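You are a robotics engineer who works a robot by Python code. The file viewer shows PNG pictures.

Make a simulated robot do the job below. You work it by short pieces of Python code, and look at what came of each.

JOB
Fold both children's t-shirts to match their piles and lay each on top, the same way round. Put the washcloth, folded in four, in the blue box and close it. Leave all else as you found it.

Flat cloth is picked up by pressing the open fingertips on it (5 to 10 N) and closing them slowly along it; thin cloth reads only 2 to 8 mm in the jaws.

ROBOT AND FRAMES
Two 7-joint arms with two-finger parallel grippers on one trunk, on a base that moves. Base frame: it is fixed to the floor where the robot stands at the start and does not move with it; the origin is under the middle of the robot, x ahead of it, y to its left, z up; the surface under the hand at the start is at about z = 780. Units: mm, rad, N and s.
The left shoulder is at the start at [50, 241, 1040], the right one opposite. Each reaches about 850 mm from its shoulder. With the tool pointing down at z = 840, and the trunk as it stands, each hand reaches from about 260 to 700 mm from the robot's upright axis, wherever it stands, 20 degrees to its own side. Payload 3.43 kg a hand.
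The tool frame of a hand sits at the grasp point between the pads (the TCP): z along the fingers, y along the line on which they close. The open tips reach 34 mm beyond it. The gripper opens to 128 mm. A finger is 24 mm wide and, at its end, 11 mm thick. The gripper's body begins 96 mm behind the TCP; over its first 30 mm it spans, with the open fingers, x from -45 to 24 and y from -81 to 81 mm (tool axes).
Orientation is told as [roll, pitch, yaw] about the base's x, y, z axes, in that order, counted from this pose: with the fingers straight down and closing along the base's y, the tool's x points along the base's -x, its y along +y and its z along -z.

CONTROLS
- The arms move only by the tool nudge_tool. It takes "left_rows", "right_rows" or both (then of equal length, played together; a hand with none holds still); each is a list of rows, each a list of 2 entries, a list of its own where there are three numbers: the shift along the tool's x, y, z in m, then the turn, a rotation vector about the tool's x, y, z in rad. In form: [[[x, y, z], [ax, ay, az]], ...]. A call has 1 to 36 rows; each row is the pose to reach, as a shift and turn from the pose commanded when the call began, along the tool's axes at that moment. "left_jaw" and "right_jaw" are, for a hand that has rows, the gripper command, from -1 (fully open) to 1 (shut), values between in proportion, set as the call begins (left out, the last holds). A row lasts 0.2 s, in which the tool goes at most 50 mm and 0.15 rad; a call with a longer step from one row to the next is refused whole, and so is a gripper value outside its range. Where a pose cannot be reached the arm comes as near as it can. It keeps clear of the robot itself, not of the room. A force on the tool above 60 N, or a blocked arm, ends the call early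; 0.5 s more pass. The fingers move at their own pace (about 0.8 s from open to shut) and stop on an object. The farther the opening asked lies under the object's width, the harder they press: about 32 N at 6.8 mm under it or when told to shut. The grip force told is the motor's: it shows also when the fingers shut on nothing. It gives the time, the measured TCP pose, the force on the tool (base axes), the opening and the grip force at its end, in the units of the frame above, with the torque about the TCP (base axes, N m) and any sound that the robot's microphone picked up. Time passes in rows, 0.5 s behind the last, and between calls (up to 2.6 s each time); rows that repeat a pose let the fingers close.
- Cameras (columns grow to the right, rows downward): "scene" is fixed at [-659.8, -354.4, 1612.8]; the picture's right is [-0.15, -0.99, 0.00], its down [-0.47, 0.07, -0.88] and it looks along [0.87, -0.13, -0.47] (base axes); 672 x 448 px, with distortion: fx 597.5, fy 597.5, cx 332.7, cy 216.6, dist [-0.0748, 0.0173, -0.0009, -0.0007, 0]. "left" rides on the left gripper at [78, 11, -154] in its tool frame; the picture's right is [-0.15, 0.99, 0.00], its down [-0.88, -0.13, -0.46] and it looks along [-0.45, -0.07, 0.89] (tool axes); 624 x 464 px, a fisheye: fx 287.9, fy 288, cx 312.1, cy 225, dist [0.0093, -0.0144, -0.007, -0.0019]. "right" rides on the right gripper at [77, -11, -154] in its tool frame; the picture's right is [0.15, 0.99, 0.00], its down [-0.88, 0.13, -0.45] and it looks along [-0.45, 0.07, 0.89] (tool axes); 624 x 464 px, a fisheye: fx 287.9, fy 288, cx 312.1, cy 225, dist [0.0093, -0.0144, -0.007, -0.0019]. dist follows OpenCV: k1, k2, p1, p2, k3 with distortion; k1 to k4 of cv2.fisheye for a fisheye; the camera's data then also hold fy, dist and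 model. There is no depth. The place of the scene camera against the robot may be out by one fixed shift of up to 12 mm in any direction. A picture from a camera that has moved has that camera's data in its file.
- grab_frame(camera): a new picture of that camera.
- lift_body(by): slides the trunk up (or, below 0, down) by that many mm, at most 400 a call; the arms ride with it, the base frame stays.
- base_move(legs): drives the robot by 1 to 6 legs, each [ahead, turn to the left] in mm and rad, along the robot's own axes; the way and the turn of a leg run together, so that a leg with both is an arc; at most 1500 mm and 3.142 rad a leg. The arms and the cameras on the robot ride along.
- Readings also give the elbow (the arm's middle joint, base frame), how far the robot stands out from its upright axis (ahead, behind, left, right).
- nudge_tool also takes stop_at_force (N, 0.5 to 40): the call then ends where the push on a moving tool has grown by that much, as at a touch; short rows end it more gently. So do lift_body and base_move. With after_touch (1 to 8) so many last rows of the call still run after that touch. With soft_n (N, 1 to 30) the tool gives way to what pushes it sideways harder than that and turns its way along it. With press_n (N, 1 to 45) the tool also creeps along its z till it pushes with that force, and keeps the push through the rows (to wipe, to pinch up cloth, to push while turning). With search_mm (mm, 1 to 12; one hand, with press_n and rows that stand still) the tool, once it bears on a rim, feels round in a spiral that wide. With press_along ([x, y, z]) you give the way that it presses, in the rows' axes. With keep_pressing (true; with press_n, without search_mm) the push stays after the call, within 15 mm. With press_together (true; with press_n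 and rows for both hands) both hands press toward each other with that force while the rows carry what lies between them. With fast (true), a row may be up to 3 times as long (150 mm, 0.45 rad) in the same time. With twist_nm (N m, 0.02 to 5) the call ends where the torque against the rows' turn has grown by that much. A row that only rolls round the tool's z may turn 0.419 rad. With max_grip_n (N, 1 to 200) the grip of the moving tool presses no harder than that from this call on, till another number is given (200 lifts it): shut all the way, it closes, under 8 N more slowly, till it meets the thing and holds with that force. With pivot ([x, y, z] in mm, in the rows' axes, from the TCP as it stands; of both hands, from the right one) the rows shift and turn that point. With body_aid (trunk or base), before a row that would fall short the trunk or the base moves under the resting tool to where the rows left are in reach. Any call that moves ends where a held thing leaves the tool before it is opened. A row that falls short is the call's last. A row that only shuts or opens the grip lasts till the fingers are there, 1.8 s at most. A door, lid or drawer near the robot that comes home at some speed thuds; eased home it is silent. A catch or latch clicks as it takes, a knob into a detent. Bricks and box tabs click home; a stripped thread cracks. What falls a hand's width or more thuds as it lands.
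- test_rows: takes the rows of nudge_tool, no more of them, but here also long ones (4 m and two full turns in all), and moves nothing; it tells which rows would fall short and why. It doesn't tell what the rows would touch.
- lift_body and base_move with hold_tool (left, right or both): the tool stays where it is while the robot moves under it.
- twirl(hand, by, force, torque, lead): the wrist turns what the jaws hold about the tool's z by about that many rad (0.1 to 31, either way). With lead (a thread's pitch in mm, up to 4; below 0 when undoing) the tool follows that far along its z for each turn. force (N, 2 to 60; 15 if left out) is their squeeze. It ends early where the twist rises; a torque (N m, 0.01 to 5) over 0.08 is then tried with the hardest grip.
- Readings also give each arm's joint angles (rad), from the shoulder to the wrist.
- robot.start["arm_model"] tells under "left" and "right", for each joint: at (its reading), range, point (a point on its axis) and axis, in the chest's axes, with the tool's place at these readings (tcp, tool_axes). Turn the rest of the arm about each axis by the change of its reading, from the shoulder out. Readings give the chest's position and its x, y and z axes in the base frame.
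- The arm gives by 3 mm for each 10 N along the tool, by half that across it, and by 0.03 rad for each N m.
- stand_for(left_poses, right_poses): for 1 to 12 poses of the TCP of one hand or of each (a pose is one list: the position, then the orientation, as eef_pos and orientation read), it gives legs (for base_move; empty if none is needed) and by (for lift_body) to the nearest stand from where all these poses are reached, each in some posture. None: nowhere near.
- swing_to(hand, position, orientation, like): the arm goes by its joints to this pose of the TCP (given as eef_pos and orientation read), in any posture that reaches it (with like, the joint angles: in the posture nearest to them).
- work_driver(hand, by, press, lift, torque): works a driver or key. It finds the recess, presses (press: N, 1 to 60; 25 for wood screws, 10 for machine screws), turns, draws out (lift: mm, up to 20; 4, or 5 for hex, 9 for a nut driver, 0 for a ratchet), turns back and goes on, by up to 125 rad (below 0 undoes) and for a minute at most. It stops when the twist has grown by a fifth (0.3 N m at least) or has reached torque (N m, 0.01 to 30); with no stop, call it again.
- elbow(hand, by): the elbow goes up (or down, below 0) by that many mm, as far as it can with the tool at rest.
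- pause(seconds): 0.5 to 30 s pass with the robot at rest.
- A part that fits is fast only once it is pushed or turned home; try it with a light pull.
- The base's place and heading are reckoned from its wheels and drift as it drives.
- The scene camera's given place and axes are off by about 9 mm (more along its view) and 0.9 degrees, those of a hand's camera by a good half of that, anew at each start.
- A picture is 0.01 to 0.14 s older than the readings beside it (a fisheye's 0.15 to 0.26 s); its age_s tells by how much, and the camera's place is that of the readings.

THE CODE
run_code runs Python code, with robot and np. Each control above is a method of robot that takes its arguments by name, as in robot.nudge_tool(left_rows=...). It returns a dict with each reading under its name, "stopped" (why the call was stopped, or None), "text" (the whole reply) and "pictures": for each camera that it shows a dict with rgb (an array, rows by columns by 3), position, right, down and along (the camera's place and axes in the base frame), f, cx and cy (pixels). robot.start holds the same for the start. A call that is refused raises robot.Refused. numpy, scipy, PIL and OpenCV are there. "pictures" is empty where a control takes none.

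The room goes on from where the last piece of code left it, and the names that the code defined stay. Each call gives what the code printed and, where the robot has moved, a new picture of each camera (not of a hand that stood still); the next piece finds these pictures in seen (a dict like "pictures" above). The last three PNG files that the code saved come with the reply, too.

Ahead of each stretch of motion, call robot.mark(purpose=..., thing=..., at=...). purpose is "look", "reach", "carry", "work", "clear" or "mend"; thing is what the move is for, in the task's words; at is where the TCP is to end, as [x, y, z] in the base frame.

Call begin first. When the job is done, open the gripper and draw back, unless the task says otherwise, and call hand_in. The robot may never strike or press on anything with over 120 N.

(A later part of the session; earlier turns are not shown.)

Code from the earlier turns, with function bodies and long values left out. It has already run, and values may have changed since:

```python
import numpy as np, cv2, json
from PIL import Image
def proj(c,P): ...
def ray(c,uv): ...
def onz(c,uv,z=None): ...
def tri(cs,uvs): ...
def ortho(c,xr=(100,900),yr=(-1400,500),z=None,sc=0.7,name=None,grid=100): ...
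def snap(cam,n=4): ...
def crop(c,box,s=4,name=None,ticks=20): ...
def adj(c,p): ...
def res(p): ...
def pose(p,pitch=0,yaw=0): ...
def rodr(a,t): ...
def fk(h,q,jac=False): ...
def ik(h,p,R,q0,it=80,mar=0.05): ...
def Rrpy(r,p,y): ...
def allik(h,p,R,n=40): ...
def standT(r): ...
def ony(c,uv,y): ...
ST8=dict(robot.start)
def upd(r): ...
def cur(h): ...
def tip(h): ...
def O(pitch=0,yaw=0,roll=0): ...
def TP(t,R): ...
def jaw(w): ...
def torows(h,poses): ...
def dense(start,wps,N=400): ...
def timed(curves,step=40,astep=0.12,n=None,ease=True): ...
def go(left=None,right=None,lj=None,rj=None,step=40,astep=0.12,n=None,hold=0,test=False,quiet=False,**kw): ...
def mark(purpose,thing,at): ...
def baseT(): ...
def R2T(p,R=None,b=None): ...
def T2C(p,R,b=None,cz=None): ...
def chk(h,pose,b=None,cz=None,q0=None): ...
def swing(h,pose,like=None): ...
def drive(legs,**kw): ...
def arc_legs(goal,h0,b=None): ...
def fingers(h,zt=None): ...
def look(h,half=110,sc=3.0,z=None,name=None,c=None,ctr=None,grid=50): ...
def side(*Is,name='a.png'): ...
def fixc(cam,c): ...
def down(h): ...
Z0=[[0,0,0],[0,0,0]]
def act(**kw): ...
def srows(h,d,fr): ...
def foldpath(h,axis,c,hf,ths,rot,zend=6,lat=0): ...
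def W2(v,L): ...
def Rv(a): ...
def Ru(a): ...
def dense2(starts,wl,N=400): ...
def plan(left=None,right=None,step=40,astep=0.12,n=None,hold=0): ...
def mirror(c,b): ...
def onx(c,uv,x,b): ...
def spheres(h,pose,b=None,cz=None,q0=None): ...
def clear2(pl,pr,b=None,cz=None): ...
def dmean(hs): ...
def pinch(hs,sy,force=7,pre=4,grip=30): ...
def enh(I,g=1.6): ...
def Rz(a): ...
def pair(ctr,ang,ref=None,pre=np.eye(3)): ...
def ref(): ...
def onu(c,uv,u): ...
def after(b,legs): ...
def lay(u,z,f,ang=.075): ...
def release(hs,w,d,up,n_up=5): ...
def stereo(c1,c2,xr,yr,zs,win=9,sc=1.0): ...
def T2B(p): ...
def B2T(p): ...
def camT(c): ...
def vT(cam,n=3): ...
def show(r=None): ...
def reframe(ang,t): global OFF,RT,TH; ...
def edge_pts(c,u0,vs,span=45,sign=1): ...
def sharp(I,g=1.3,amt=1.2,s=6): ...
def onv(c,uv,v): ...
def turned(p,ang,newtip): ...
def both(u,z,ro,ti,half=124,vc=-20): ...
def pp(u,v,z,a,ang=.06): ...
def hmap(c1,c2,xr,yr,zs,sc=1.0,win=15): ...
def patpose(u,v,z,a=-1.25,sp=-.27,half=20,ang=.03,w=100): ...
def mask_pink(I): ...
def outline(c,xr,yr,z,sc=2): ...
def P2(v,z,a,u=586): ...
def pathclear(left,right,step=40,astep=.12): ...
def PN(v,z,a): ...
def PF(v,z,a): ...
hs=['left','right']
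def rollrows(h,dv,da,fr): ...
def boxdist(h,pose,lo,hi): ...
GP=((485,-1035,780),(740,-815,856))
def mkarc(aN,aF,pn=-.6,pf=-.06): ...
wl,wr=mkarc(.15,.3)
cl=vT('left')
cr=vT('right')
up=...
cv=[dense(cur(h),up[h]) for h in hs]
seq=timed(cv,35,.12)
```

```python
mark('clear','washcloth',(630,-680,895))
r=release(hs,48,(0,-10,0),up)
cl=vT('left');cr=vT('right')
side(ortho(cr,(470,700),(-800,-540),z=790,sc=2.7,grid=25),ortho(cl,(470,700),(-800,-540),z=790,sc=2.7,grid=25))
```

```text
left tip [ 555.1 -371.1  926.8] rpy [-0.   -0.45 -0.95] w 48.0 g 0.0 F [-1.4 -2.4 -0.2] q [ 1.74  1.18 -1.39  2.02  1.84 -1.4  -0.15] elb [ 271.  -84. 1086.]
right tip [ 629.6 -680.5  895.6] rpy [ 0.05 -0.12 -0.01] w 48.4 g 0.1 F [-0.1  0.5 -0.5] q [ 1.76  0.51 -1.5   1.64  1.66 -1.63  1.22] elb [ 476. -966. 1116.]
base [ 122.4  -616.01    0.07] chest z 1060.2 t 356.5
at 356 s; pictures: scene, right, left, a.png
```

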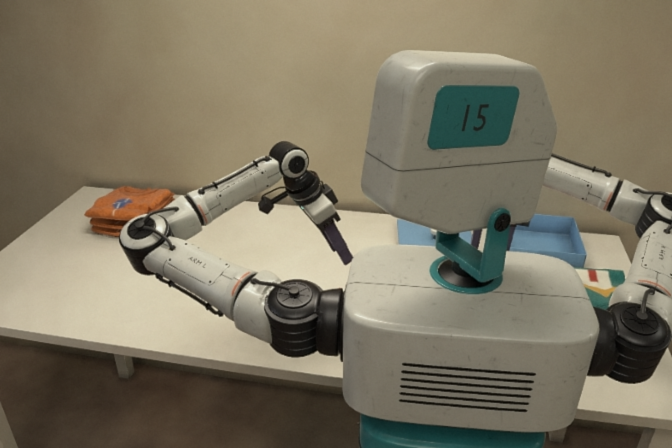

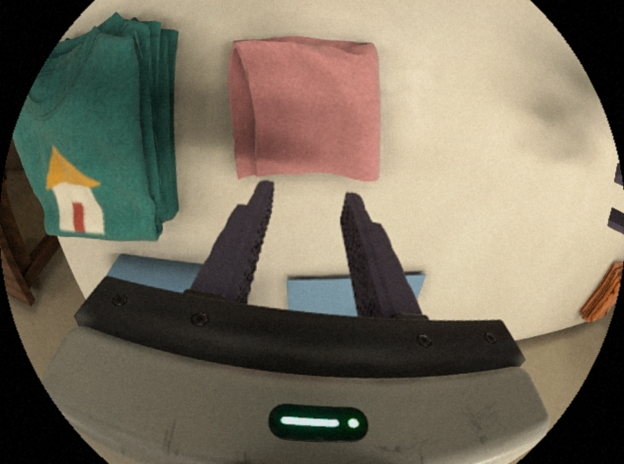

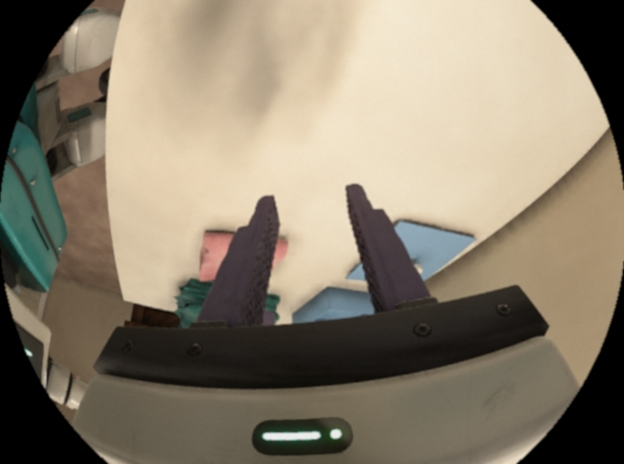

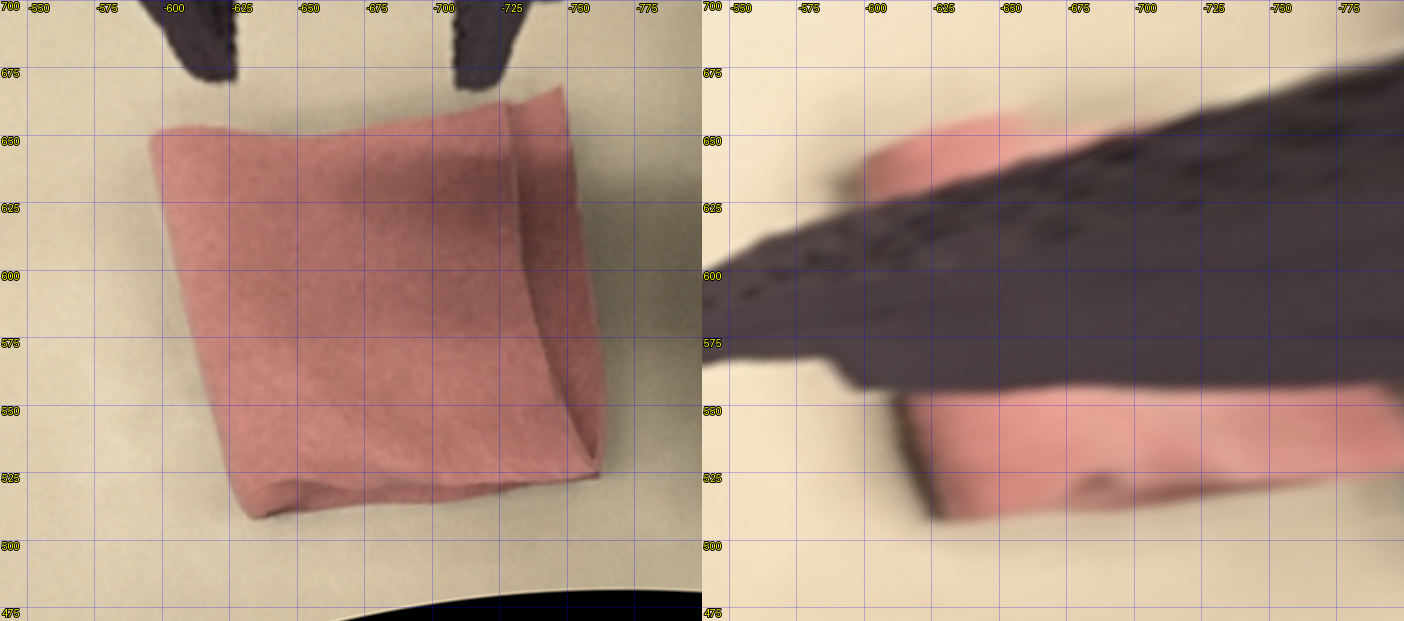

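```python
def RC(a,yaw=.22,p=-.4): return Rz(yaw)@Ru(a)@O(p,0)
mark('reach','washcloth: folded edge',(591,-635,815))
go(right=[TP((600,-645,850),RC(-.08,.14,-.3)),TP((591,-635,815),RC(-.125))],rj=58,step=30)
cr=vT('right')
side(look('right',100,3.4,z=790,grid=25,c=cr))
```

```text
left tip [ 555.2 -371.3  926.1] rpy [ 0.   -0.45 -0.95] w 48.0 g 0.0 F [-1.2 -1.8  0.2] q [ 1.73  1.18 -1.4   2.02  1.83 -1.39 -0.15] elb [ 271.  -84. 1088.]
right tip [ 591.7 -634.3  814.4] rpy [-0.13 -0.4   0.27] w 58.1 g 0.0 F [-0.4  0.2 -1.1] q [ 1.7   0.38 -1.71  2.    1.23 -1.52  1.47] elb [ 493. -927. 1097.]
base [ 122.4  -616.01    0.07] chest z 1062.8 t 358.2
at 358 s; pictures: scene, right, a.png
```

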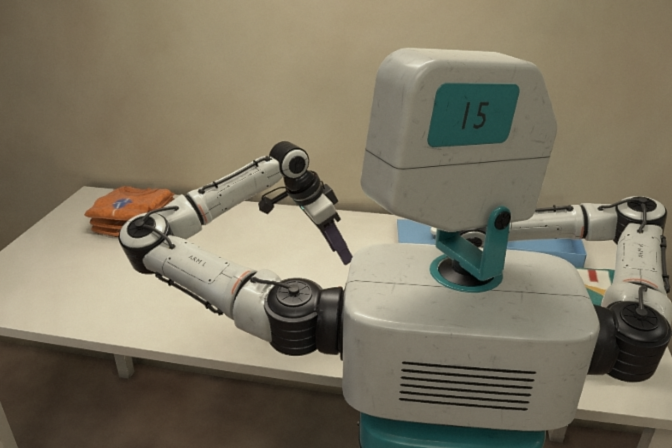

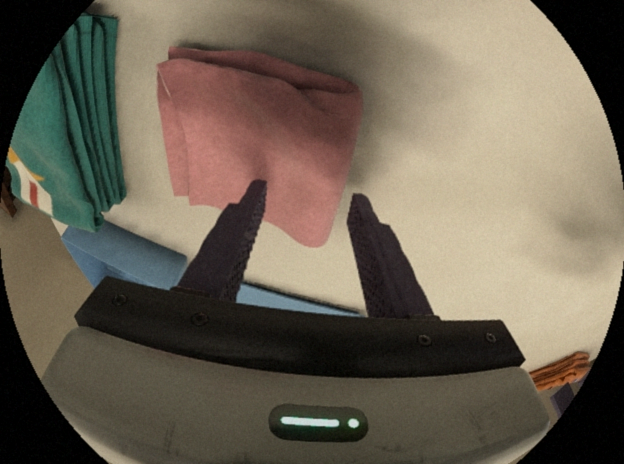

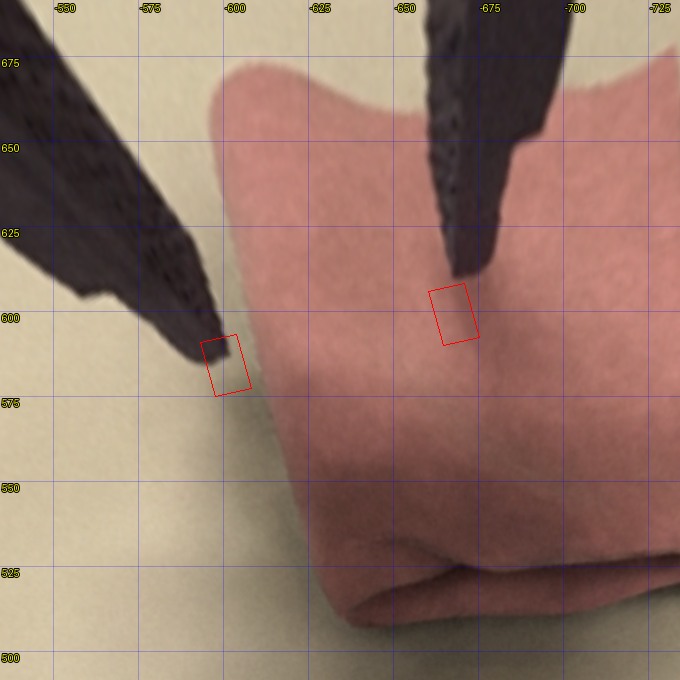

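```python
def rollrows2(h,d,da,fr,yaw):
    t=tip(h);p,R=cur(h);out=[];Y=Rz(yaw)
    for f in fr:
        R1=Y@Ru(da*f)@Y.T@R;out.append(TP(t+Y@np.array([0,d*f,0]),R1))
    return torows(h,out)
mark('reach','washcloth: folded edge',(591,-635,792))
go(right=[TP((591,-634.5,794),RC(-.125))],n=2,quiet=True)
mark('work','washcloth: pinch the folded edge',(594,-650,790))
r=upd(robot.nudge_tool(right_rows=[Z0]*4,press_n=9,press_along=down('right')))
print(tip('right').round(1),ST8['right_contact_force'],ST8['right_moment'])
r=act(right_rows=rollrows2('right',-9,-.05,[.55,1,1],.22),right_jaw=jaw(36),press_n=9,press_along=down('right'))
r=act(right_rows=rollrows2('right',-8,-.05,[.4,.8,1,1,1],.22),right_jaw=1,max_grip_n=30,press_n=8,press_along=down('right'))
cr=vT('right')
side(sharp(Image.fromarray(cr['rgb']).crop((150,40,450,300)).resize((900,780),Image.LANCZOS)))
```

```text
[ 590.7 -634.7  790.3] [0.5, 0.1, 7.2] [-0.26, 0.22, 0.08]
left tip [ 554.8 -371.2  926.6] rpy [ 0.   -0.45 -0.95] w 48.0 g 0.0 F [-1.6 -1.6  0.3] q [ 1.73  1.18 -1.4   2.02  1.83 -1.39 -0.15] elb [ 271.  -83. 1088.]
right tip [ 592.8 -643.2  790.7] rpy [-0.2  -0.39  0.3 ] w 34.7 g 0.6 F [-0.3  3.1  8. ] q [ 1.66  0.35 -1.76  1.98  1.18 -1.54  1.47] elb [ 496. -919. 1087.]
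base [ 122.4  -616.01    0.07] chest z 1062.8 t 360.9
left tip [ 554.8 -371.4  926.8] rpy [ 0.   -0.45 -0.95] w 48.0 g 0.1 F [-1.3 -1.3  0.1] q [ 1.73  1.18 -1.4   2.02  1.83 -1.39 -0.15] elb [ 271.  -84. 1088.]
right tip [ 594.8 -650.9  792.1] rpy [-0.25 -0.39  0.32] w 15.2 g 31.6 F [-0.   1.6  7.6] q [ 1.67  0.34 -1.77  1.97  1.18 -1.57  1.46] elb [ 496. -915. 1089.]
base [ 122.4  -616.01    0.07] chest z 1062.8 t 362.2
at 362 s; pictures: scene, right, a.png
```

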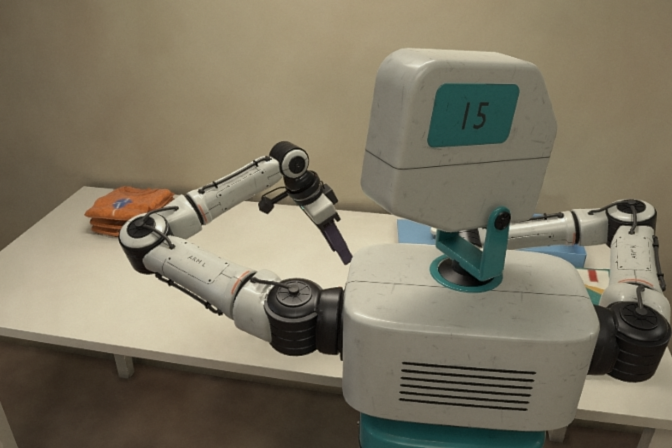

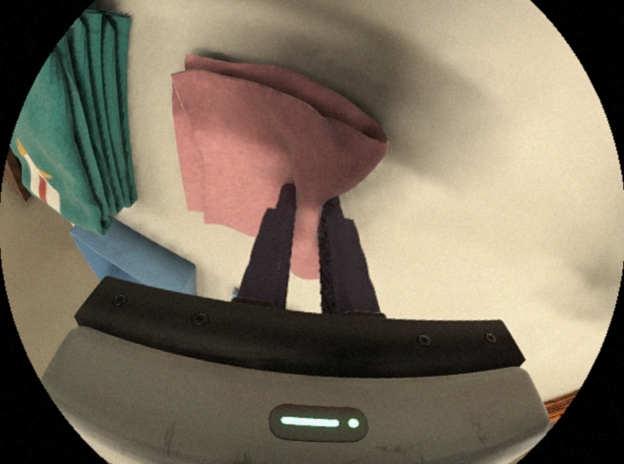

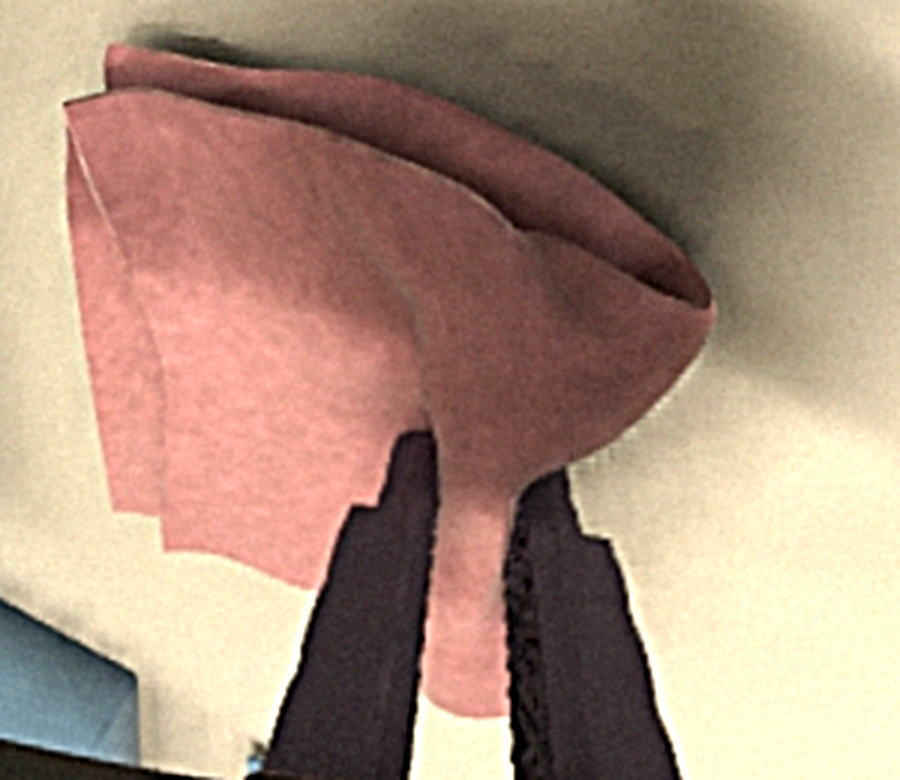

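```python
mark('carry','washcloth',(720,-735,990))
go(right=[TP((598,-665,840),RC(-.25,.22)),TP((625,-695,925),RC(-.25,.16)),TP((720,-735,990),RC(-.25,.07))],step=30)
cl=vT('left');cr=vT('right');cs=vT('scene')
side(sharp(Image.fromarray(cr['rgb']).crop((120,60,480,330)).resize((1080,810),Image.LANCZOS)))
side(ortho(cr,(760,1060),(-1000,-440),z=840,sc=2,grid=50),name='b.png')
```

```text
left tip [ 555.2 -371.4  926.7] rpy [ 0.   -0.45 -0.95] w 48.0 g 0.1 F [-1.4 -1.   0.8] q [ 1.73  1.18 -1.4   2.02  1.84 -1.39 -0.15] elb [ 271.  -84. 1087.]
right tip [ 719.4 -736.   985.9] rpy [-0.27 -0.39  0.18] w 14.8 g 30.5 F [-1.   0.4 -1.4] q [ 1.94  0.43 -1.57  1.47  1.41 -1.75  0.94] elb [ 471. -942. 1166.]
base [ 122.4  -616.01    0.07] chest z 1061.9 t 364.9
at 366 s; pictures: scene, right, a.png, b.png
```

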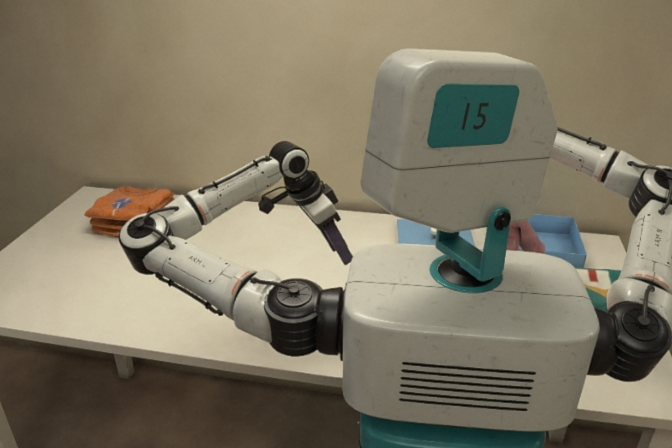

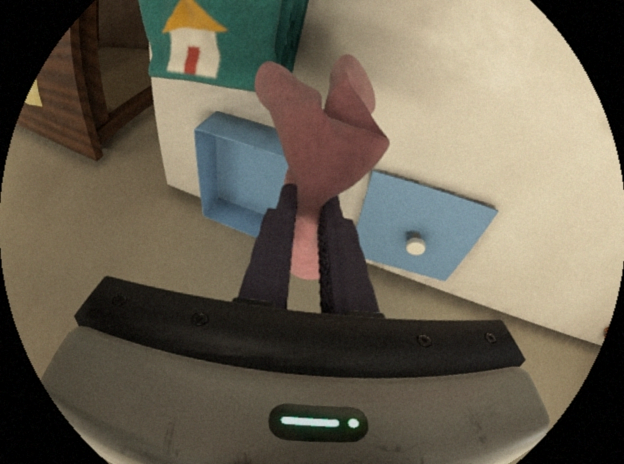

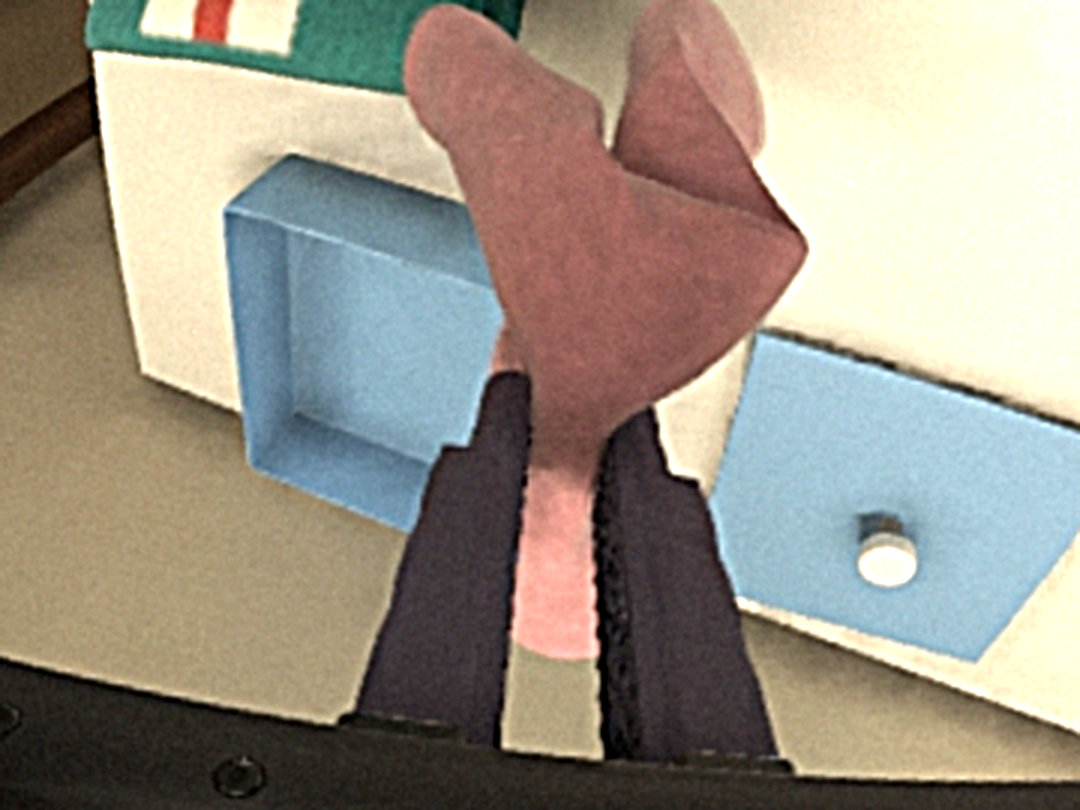

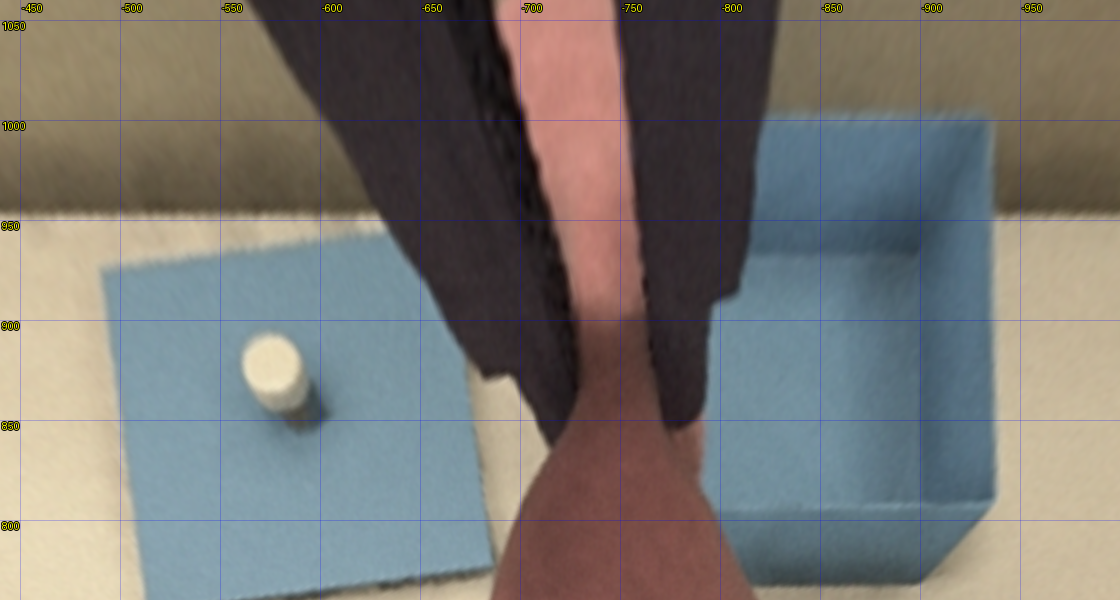

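```python
side(sharp(Image.fromarray(cl['rgb']).crop((212,220,432,400)).resize((880,720),Image.LANCZOS)),sharp(Image.fromarray(cs['rgb']).crop((480,190,600,290)).resize((864,720),Image.LANCZOS)))
print(proj(cs,tip('right')),proj(cl,tip('right')))
```

```text
[512.34 211.96] [298.49 375.45]
at 366 s; pictures: a.png
```

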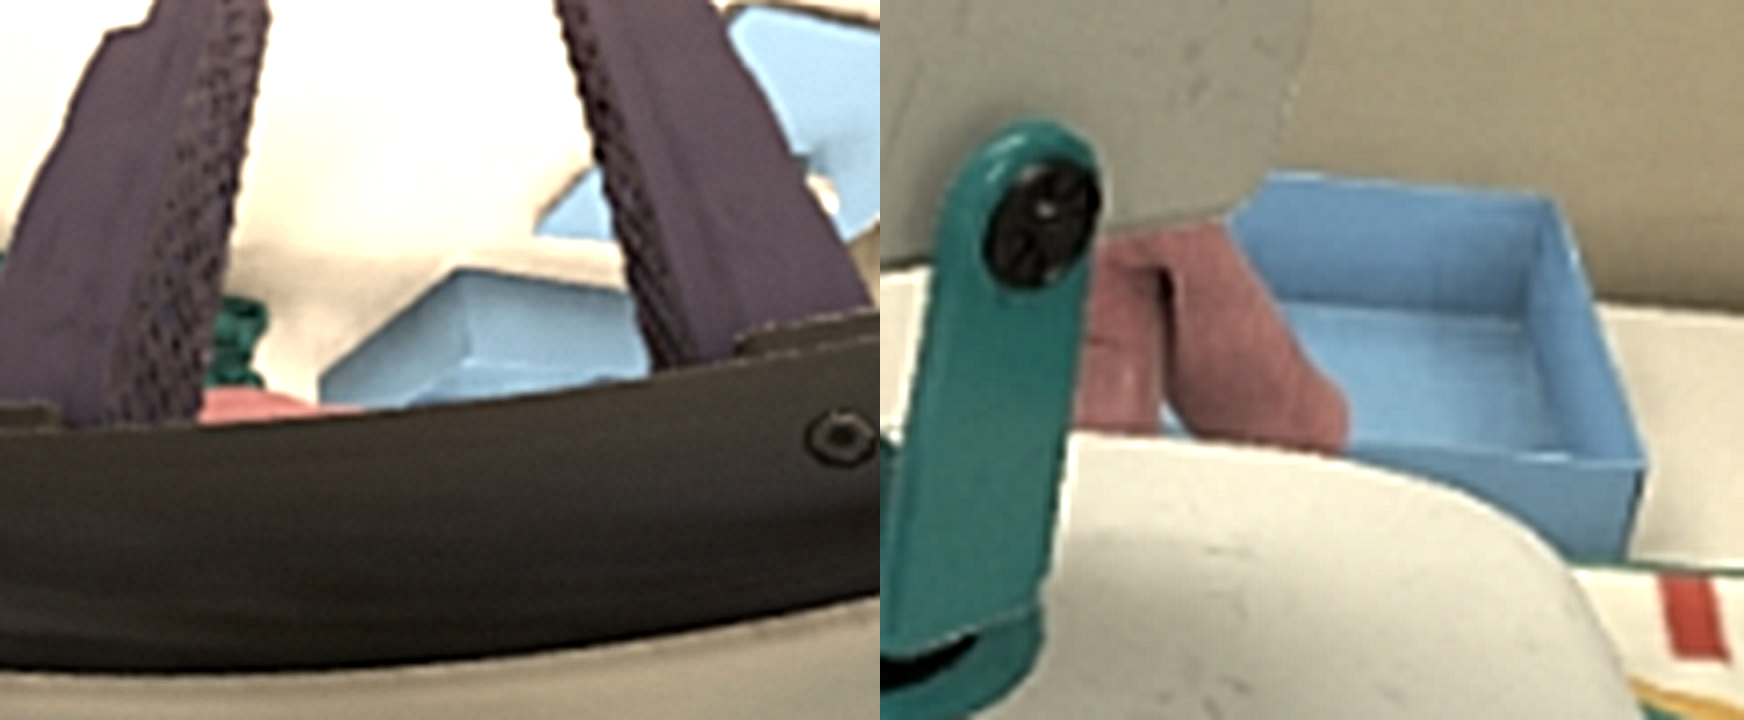

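```python
print('top near corner',tri([cr,cs],[(264,64),(545,250)]))
for uv in[(347,56),(388,142),(305,278),(372,110)]:
    print(uv,[onu(cr,uv,u).round() for u in(650,670,790)])
crs=cr
print('box NR rim',tri([cr,cs],[(120+226/3,60+210/3),(480+(1643-880)/7.2,190+463/7.2)]))
print('box FR rim',tri([cr,cs],[(120+250/3,60+467/3),(480+(1550-880)/7.2,190+196/7.2)]))
print('box NL rim',onz(cl,(212+462/4,220+372/4),840),'bottom NL',onz(cl,(212+456/4,220+269/4),780),'bottom NR',onz(cr,(120+292/3,60+153/3),780),onz(cl,(212+320/4,220+376/4),780))
print('rim NR',onz(cr,(120+226/3,60+210/3),840),'FR',onz(cr,(120+250/3,60+467/3),840))
```

```text
top near corner (array([ 652.92, -806.8 ,  931.34]), [4.083933692763098, 4.083933692762902])
(347, 56) [array([[ 650., -754.,  856.]]), array([[ 670., -762.,  785.]]), array([[ 790., -813.,  364.]])]
(388, 142) [array([[ 650., -703.,  988.]]), array([[ 670., -698.,  952.]]), array([[ 790., -670.,  736.]])]
(305, 278) [array([[ 650., -720., 1083.]]), array([[ 670., -719., 1071.]]), array([[ 790., -717., 1003.]])]
(372, 110) [array([[ 650., -717.,  956.]]), array([[ 670., -716.,  912.]]), array([[ 790., -709.,  646.]])]
box NR rim (array([ 820.07, -945.75,  831.36]), [3.589668000072555, 3.5896680000723324])
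box FR rim (array([1028.85, -948.35,  825.38]), [2.994066989644584, 2.9940669896445136])
box NL rim [[ 810.96 -759.21  840.  ]] bottom NL [[ 807.89 -749.91  780.  ]] bottom NR [[ 809.17 -934.57  780.  ]] [[ 808.46 -937.81  780.  ]]
rim NR [[ 810.17 -934.96  840.  ]] FR [[1002.48 -934.15  840.  ]]
at 366 s; pictures: none, as the robot has not moved
```

```python
for legs in([[48,0]],[[48,-.1]]):
    b=after(baseT(),legs);print(b)
    for v,z,a in[(-880,990,-.3),(-900,920,-.3),(-791,800,-.08)]:
        print('  ',chk('right',TP((905,v,z),RC(a,.09)),b,1062))
    for p in(-.55,-.7):
        print('  lid',p,chk('right',TP((900,-565,800),O(p,.13)),b,1062),chk('right',TP((907,-840,860),O(p,0)),b,1062))
```

```text
[ 170.28 -612.59    0.07]
   (array([ 2.03,  0.35, -2.04,  0.76,  1.68, -1.38,  0.28]), np.float64(0.3), np.float64(0.0), array([ 321., -330.,  123.]))
   (array([ 1.96,  0.45, -2.08,  0.92,  1.63, -1.26,  0.37]), np.float64(0.1), np.float64(0.0), array([ 320., -360.,   99.]))
   (array([ 1.74,  0.35, -2.04,  0.91,  1.68, -1.04,  0.55]), np.float64(0.0), np.float64(0.0), array([ 344., -331.,   42.]))
  lid -0.55 (array([ 1.68, -0.1 , -2.05,  0.69,  1.62, -0.94,  0.83]), np.float64(0.0), np.float64(0.0), array([ 356., -192.,   24.])) (array([ 1.89,  0.58, -2.07,  1.18,  1.59, -0.94,  0.72]), np.float64(0.0), np.float64(0.0), array([ 309., -395.,   75.]))
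  lid -0.7 (array([ 1.74, -0.03, -2.16,  0.97,  1.39, -0.8 ,  1.18]), np.float64(0.1), np.float64(0.0), array([ 357., -216.,   42.])) (array([ 1.93,  0.65, -2.15,  1.38,  1.34, -0.8 ,  0.98]), np.float64(0.0), np.float64(0.0), array([ 295., -415.,   80.]))
[ 170.37 -614.99   -0.03]
   (array([ 1.94,  0.09, -2.  ,  0.42,  1.72, -1.39,  0.12]), np.float64(0.0), np.float64(0.0), array([ 343., -252.,  103.]))
   (array([ 1.88,  0.24, -2.04,  0.68,  1.67, -1.26,  0.25]), np.float64(0.0), np.float64(0.0), array([ 344., -296.,   85.]))
   (array([ 1.68,  0.14, -2.  ,  0.66,  1.73, -1.07,  0.41]), np.float64(0.0), np.float64(0.0), array([ 359., -265.,   26.]))
  lid -0.55 (array([ 1.51, -0.35, -1.57,  0.29,  1.25, -1.04,  0.56]), np.float64(2.1), np.float64(0.005), array([ 334., -116.,  -17.])) (array([ 1.83,  0.39, -2.01,  1.01,  1.64, -0.95,  0.63]), np.float64(0.0), np.float64(0.0), array([ 336., -343.,   66.]))
  lid -0.7 (array([ 1.67, -0.2 , -2.11,  0.74,  1.46, -0.8 ,  1.  ]), np.float64(0.0), np.float64(0.0), array([ 350., -162.,   20.])) (array([ 1.87,  0.48, -2.1 ,  1.24,  1.41, -0.78,  0.9 ]), np.float64(0.0), np.float64(0.0), array([ 324., -368.,   75.]))
at 366 s; pictures: none, as the robot has not moved
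```

```python
mark('carry','washcloth',(905,-885,975))
r=drive([[46,0]])
go(right=[TP((850,-820,992),RC(-.28,.08)),TP((905,-888,975),RC(-.3,.09))],step=30)
cl=vT('left');cr=vT('right');cs=vT('scene')
side(sharp(Image.fromarray(cr['rgb']).crop((180,20,500,300)).resize((800,700),Image.LANCZOS)),sharp(Image.fromarray(cs['rgb']).crop((480,170,620,290)).resize((817,700),Image.LANCZOS)))
side(ortho(cr,(760,1060),(-1000,-680),z=840,sc=2.2,grid=25),ortho(cr,(760,1060),(-1000,-680),z=782,sc=2.2,grid=25),name='b.png')
```

```text
left tip [ 600.8 -368.   926.3] rpy [ 0.   -0.45 -0.95] w 48.0 g 0.0 F [-1.4 -1.   1.3] q [ 1.73  1.18 -1.4   2.02  1.84 -1.39 -0.15] elb [ 316.  -80. 1087.]
right tip [ 765.1 -732.7  985.6] rpy [-0.27 -0.38  0.17] w 14.8 g 30.0 F [-0.2  1.  -1.5] q [ 1.94  0.42 -1.57  1.46  1.42 -1.75  0.94] elb [ 517. -937. 1166.]
base [ 167.68 -611.43    0.08] chest z 1061.8 t 367.6
left tip [ 600.9 -367.8  926.4] rpy [ 0.   -0.45 -0.95] w 48.0 g 0.0 F [-1.6 -0.8  1. ] q [ 1.73  1.18 -1.4   2.02  1.84 -1.39 -0.15] elb [ 316.  -80. 1087.]
right tip [ 905.4 -887.3  975.3] rpy [-0.32 -0.38  0.21] w 14.8 g 30.2 F [ 0.1  1.2 -1.4] q [ 1.85  0.43 -1.62  0.81  1.31 -1.51  0.28] elb [ 525. -939. 1143.]
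base [ 167.9  -611.46    0.08] chest z 1062.2 t 370.2
at 371 s; pictures: scene, right, left, a.png, b.png
```

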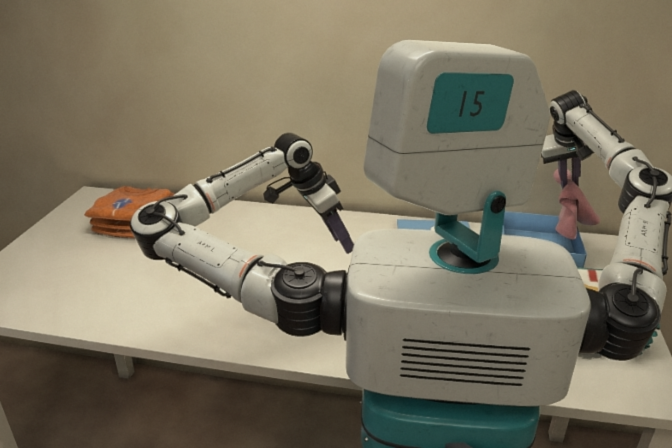

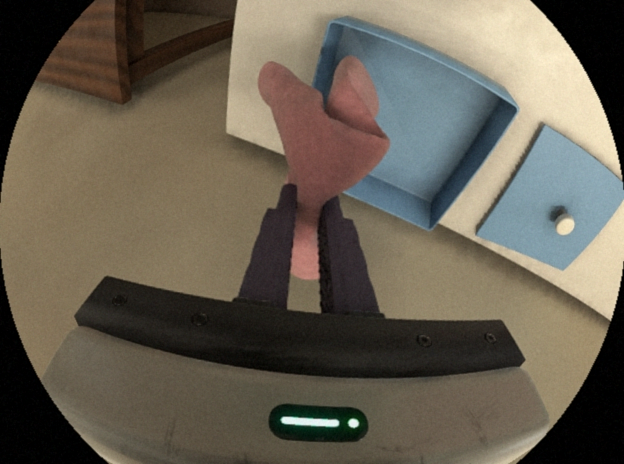

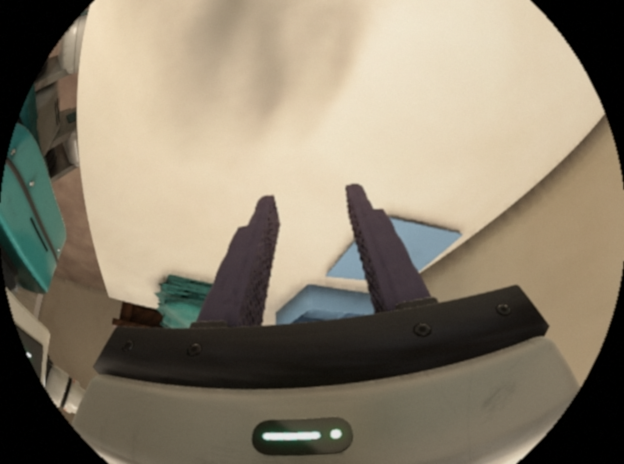

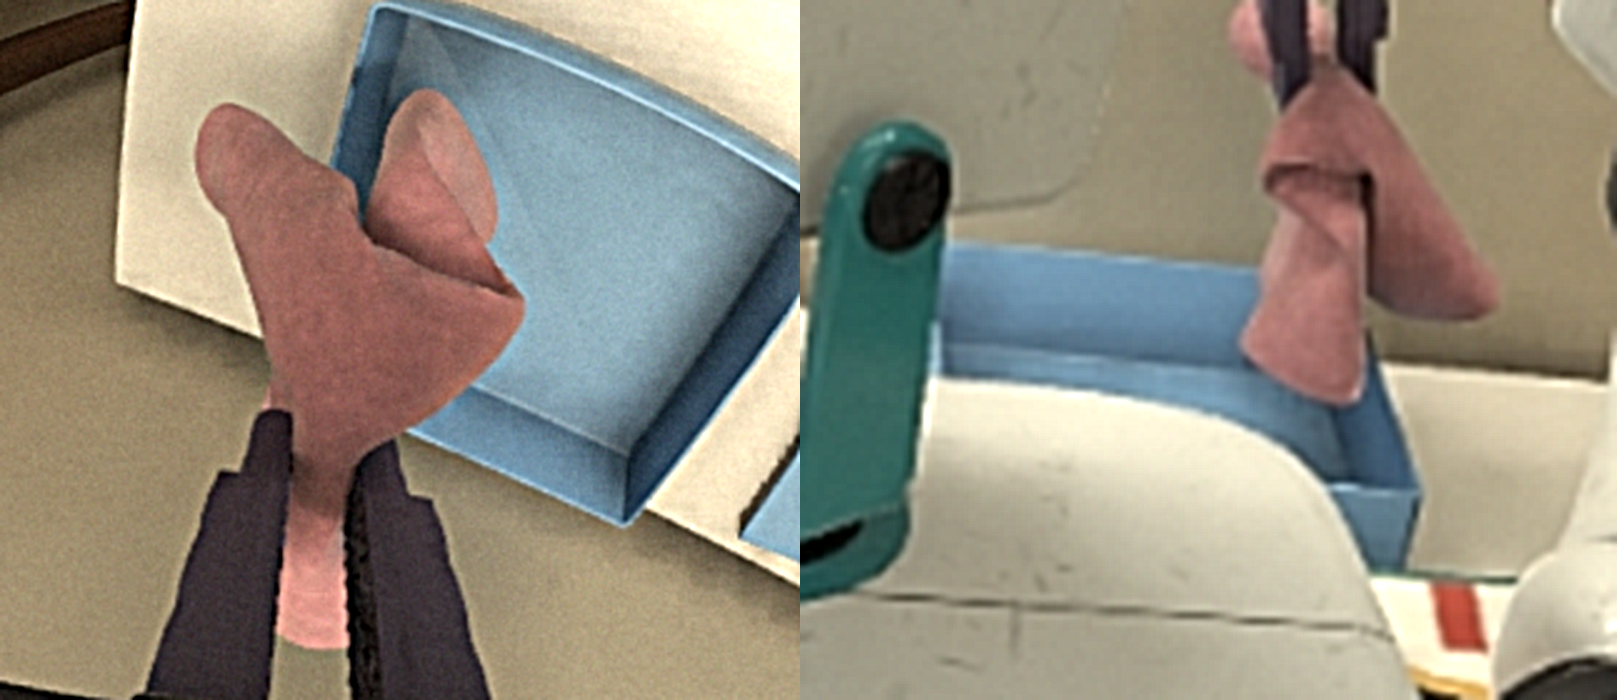

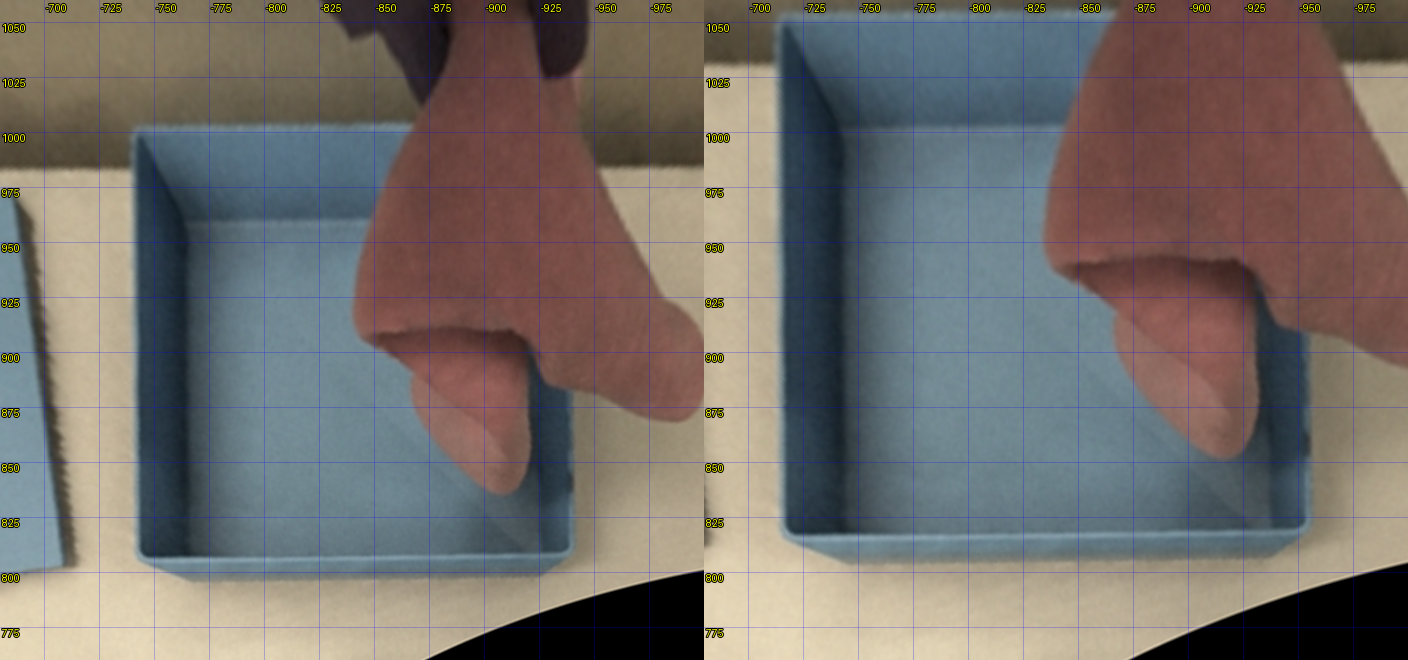

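```python
path=[(-893,935,-.3),(-886,912,-.3),(-855,894,-.27),(-825,870,-.22),(-803,840,-.15),(-793,812,-.08)]
W=[TP((907,v,z),RC(a,.09)) for v,z,a in path]
go(right=W,step=18,test=True)
mark('carry','washcloth: lay in the blue box',(907,-793,812))
go(right=W,step=18)
cr=vT('right');cs=vT('scene')
side(sharp(Image.fromarray(cr['rgb']).crop((110,30,430,310)).resize((800,700),Image.LANCZOS)),ortho(cr,(760,1060),(-1000,-680),z=792,sc=2.2,grid=25))
```

```text
14 rows: every row is in reach
left tip [ 600.7 -368.1  926.6] rpy [ 0.   -0.45 -0.95] w 48.0 g 0.0 F [-1.4 -1.   0.5] q [ 1.73  1.18 -1.4   2.02  1.84 -1.39 -0.15] elb [ 316.  -80. 1087.]
right tip [ 906.5 -794.2  811.4] rpy [-0.09 -0.4   0.13] w 14.4 g 29.0 F [ 0.1  1.  -0.1] q [ 1.57  0.41 -1.58  0.92  1.3  -1.25  0.52] elb [ 539. -932. 1061.]
base [ 167.9  -611.46    0.08] chest z 1061.8 t 374.0
at 374 s; pictures: scene, right, a.png
```

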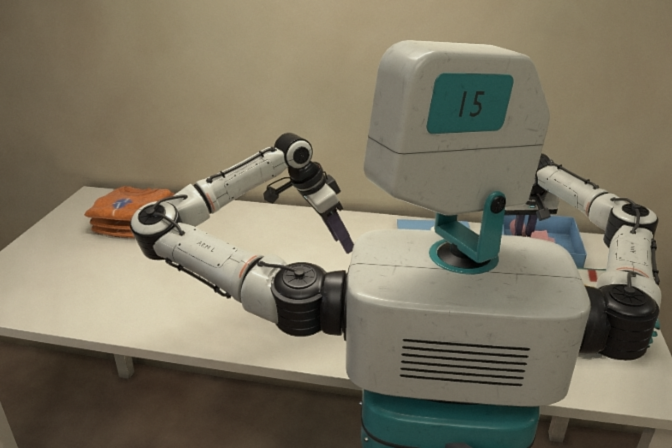

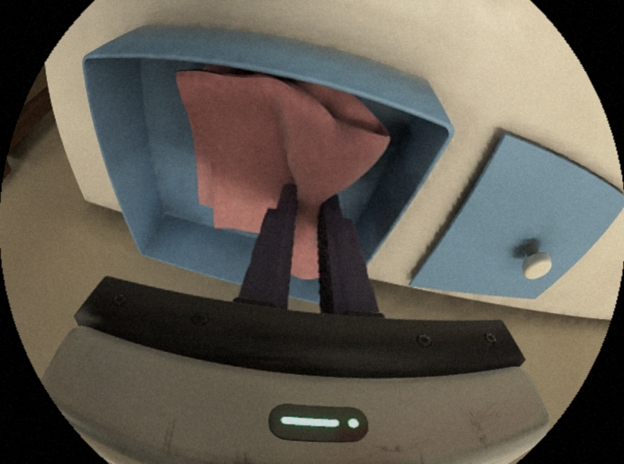

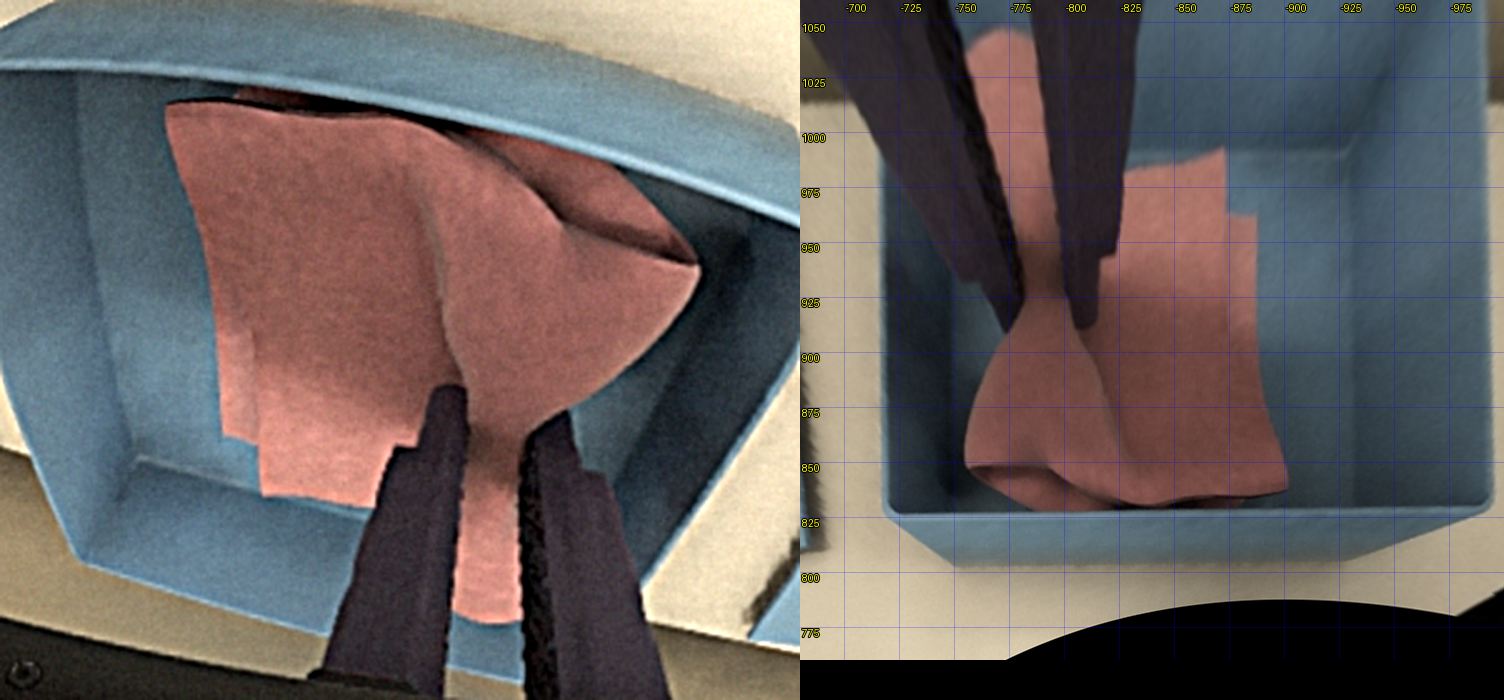

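```python
mark('carry','washcloth: lay in the blue box',(910,-808,802))
go(right=[TP((910,-807,802),RC(-.08,.09))],n=3,quiet=True)
mark('clear','washcloth',(890,-790,950))
r=release(['right'],44,(0,-3,0),{'right':[TP((898,-808,865),RC(-.06,.09,-.42)),TP((885,-795,940),RC(0,.09,-.5))]})
cr=vT('right');cs=vT('scene');cl=vT('left')
side(sharp(Image.fromarray(cr['rgb']).crop((160,30,480,310)).resize((800,700),Image.LANCZOS)),ortho(cr,(760,1060),(-1000,-680),z=795,sc=2.2,grid=25))
```

```text
left tip [ 600.6 -368.   926.5] rpy [ 0.   -0.45 -0.95] w 48.0 g 0.0 F [-1.3 -0.8  0.4] q [ 1.73  1.18 -1.4   2.02  1.84 -1.39 -0.15] elb [ 316.  -80. 1088.]
right tip [ 884.9 -795.3  939.1] rpy [-0.   -0.5   0.09] w 44.5 g 0.0 F [-0.9 -0.3 -0.6] q [ 1.76  0.56 -1.51  1.16  1.37 -1.36  0.6 ] elb [ 517. -977. 1114.]
base [ 167.9  -611.46    0.08] chest z 1062.5 t 377.4
at 377 s; pictures: scene, right, a.png
```

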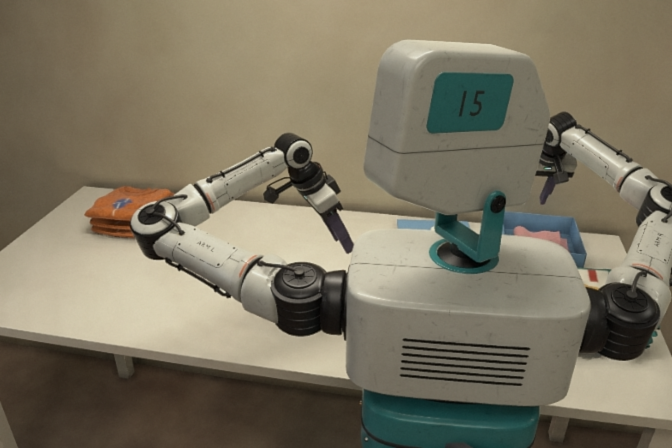

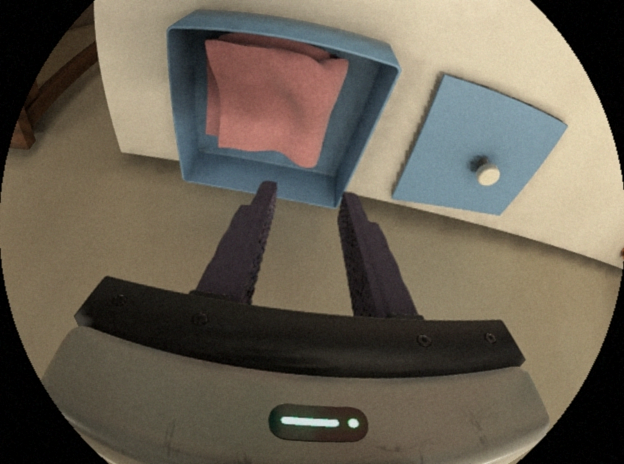

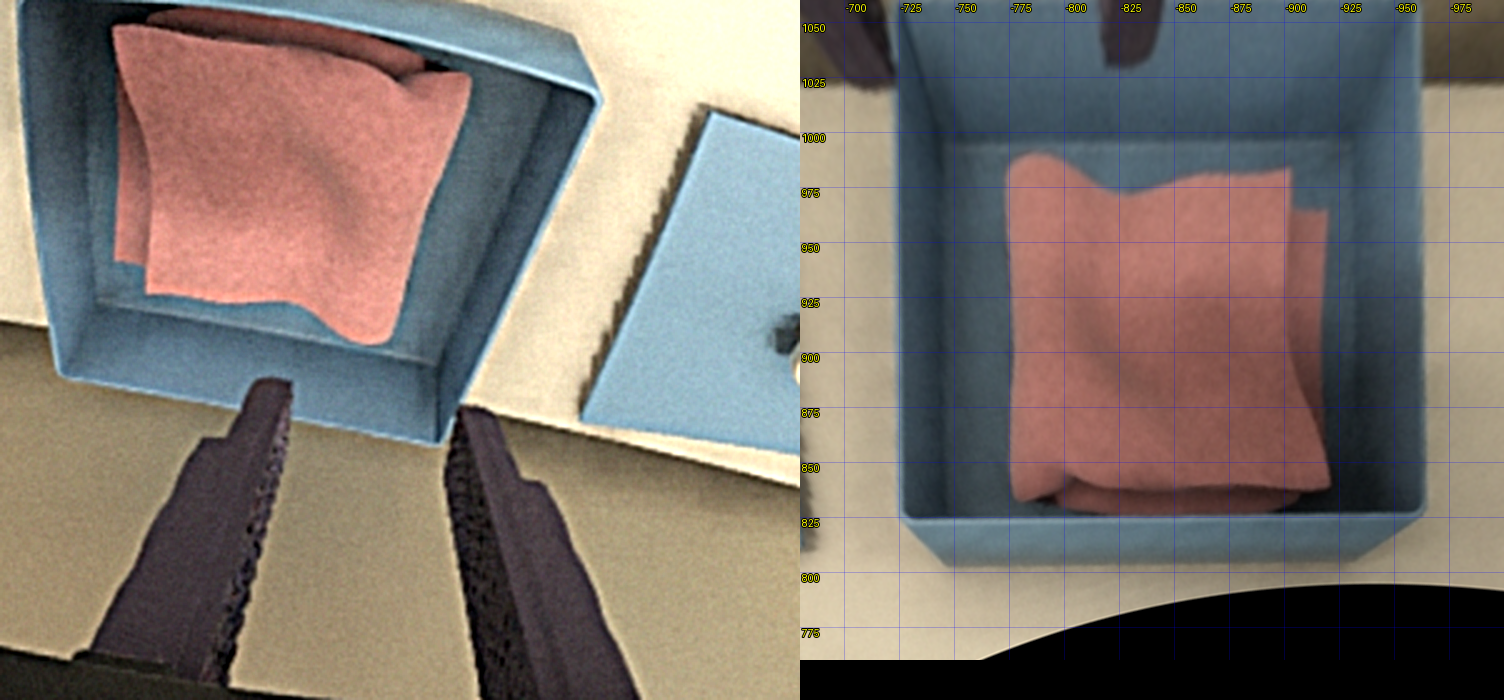

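```python
c1=cr
a=crop(c1,(380,60,580,230),s=4);b=crop(crs,(345,155,515,295),s=4)
side(a,b,name='a.png')
side(crop(c1,(455,145,515,200),s=12,ticks=10),crop(crs,(390,218,440,268),s=12,ticks=10),name='b.png')
crop(c1,(155,0,415,220),s=4,name='c.png')
```

```text
at 377 s; pictures: a.png, b.png, c.png
```

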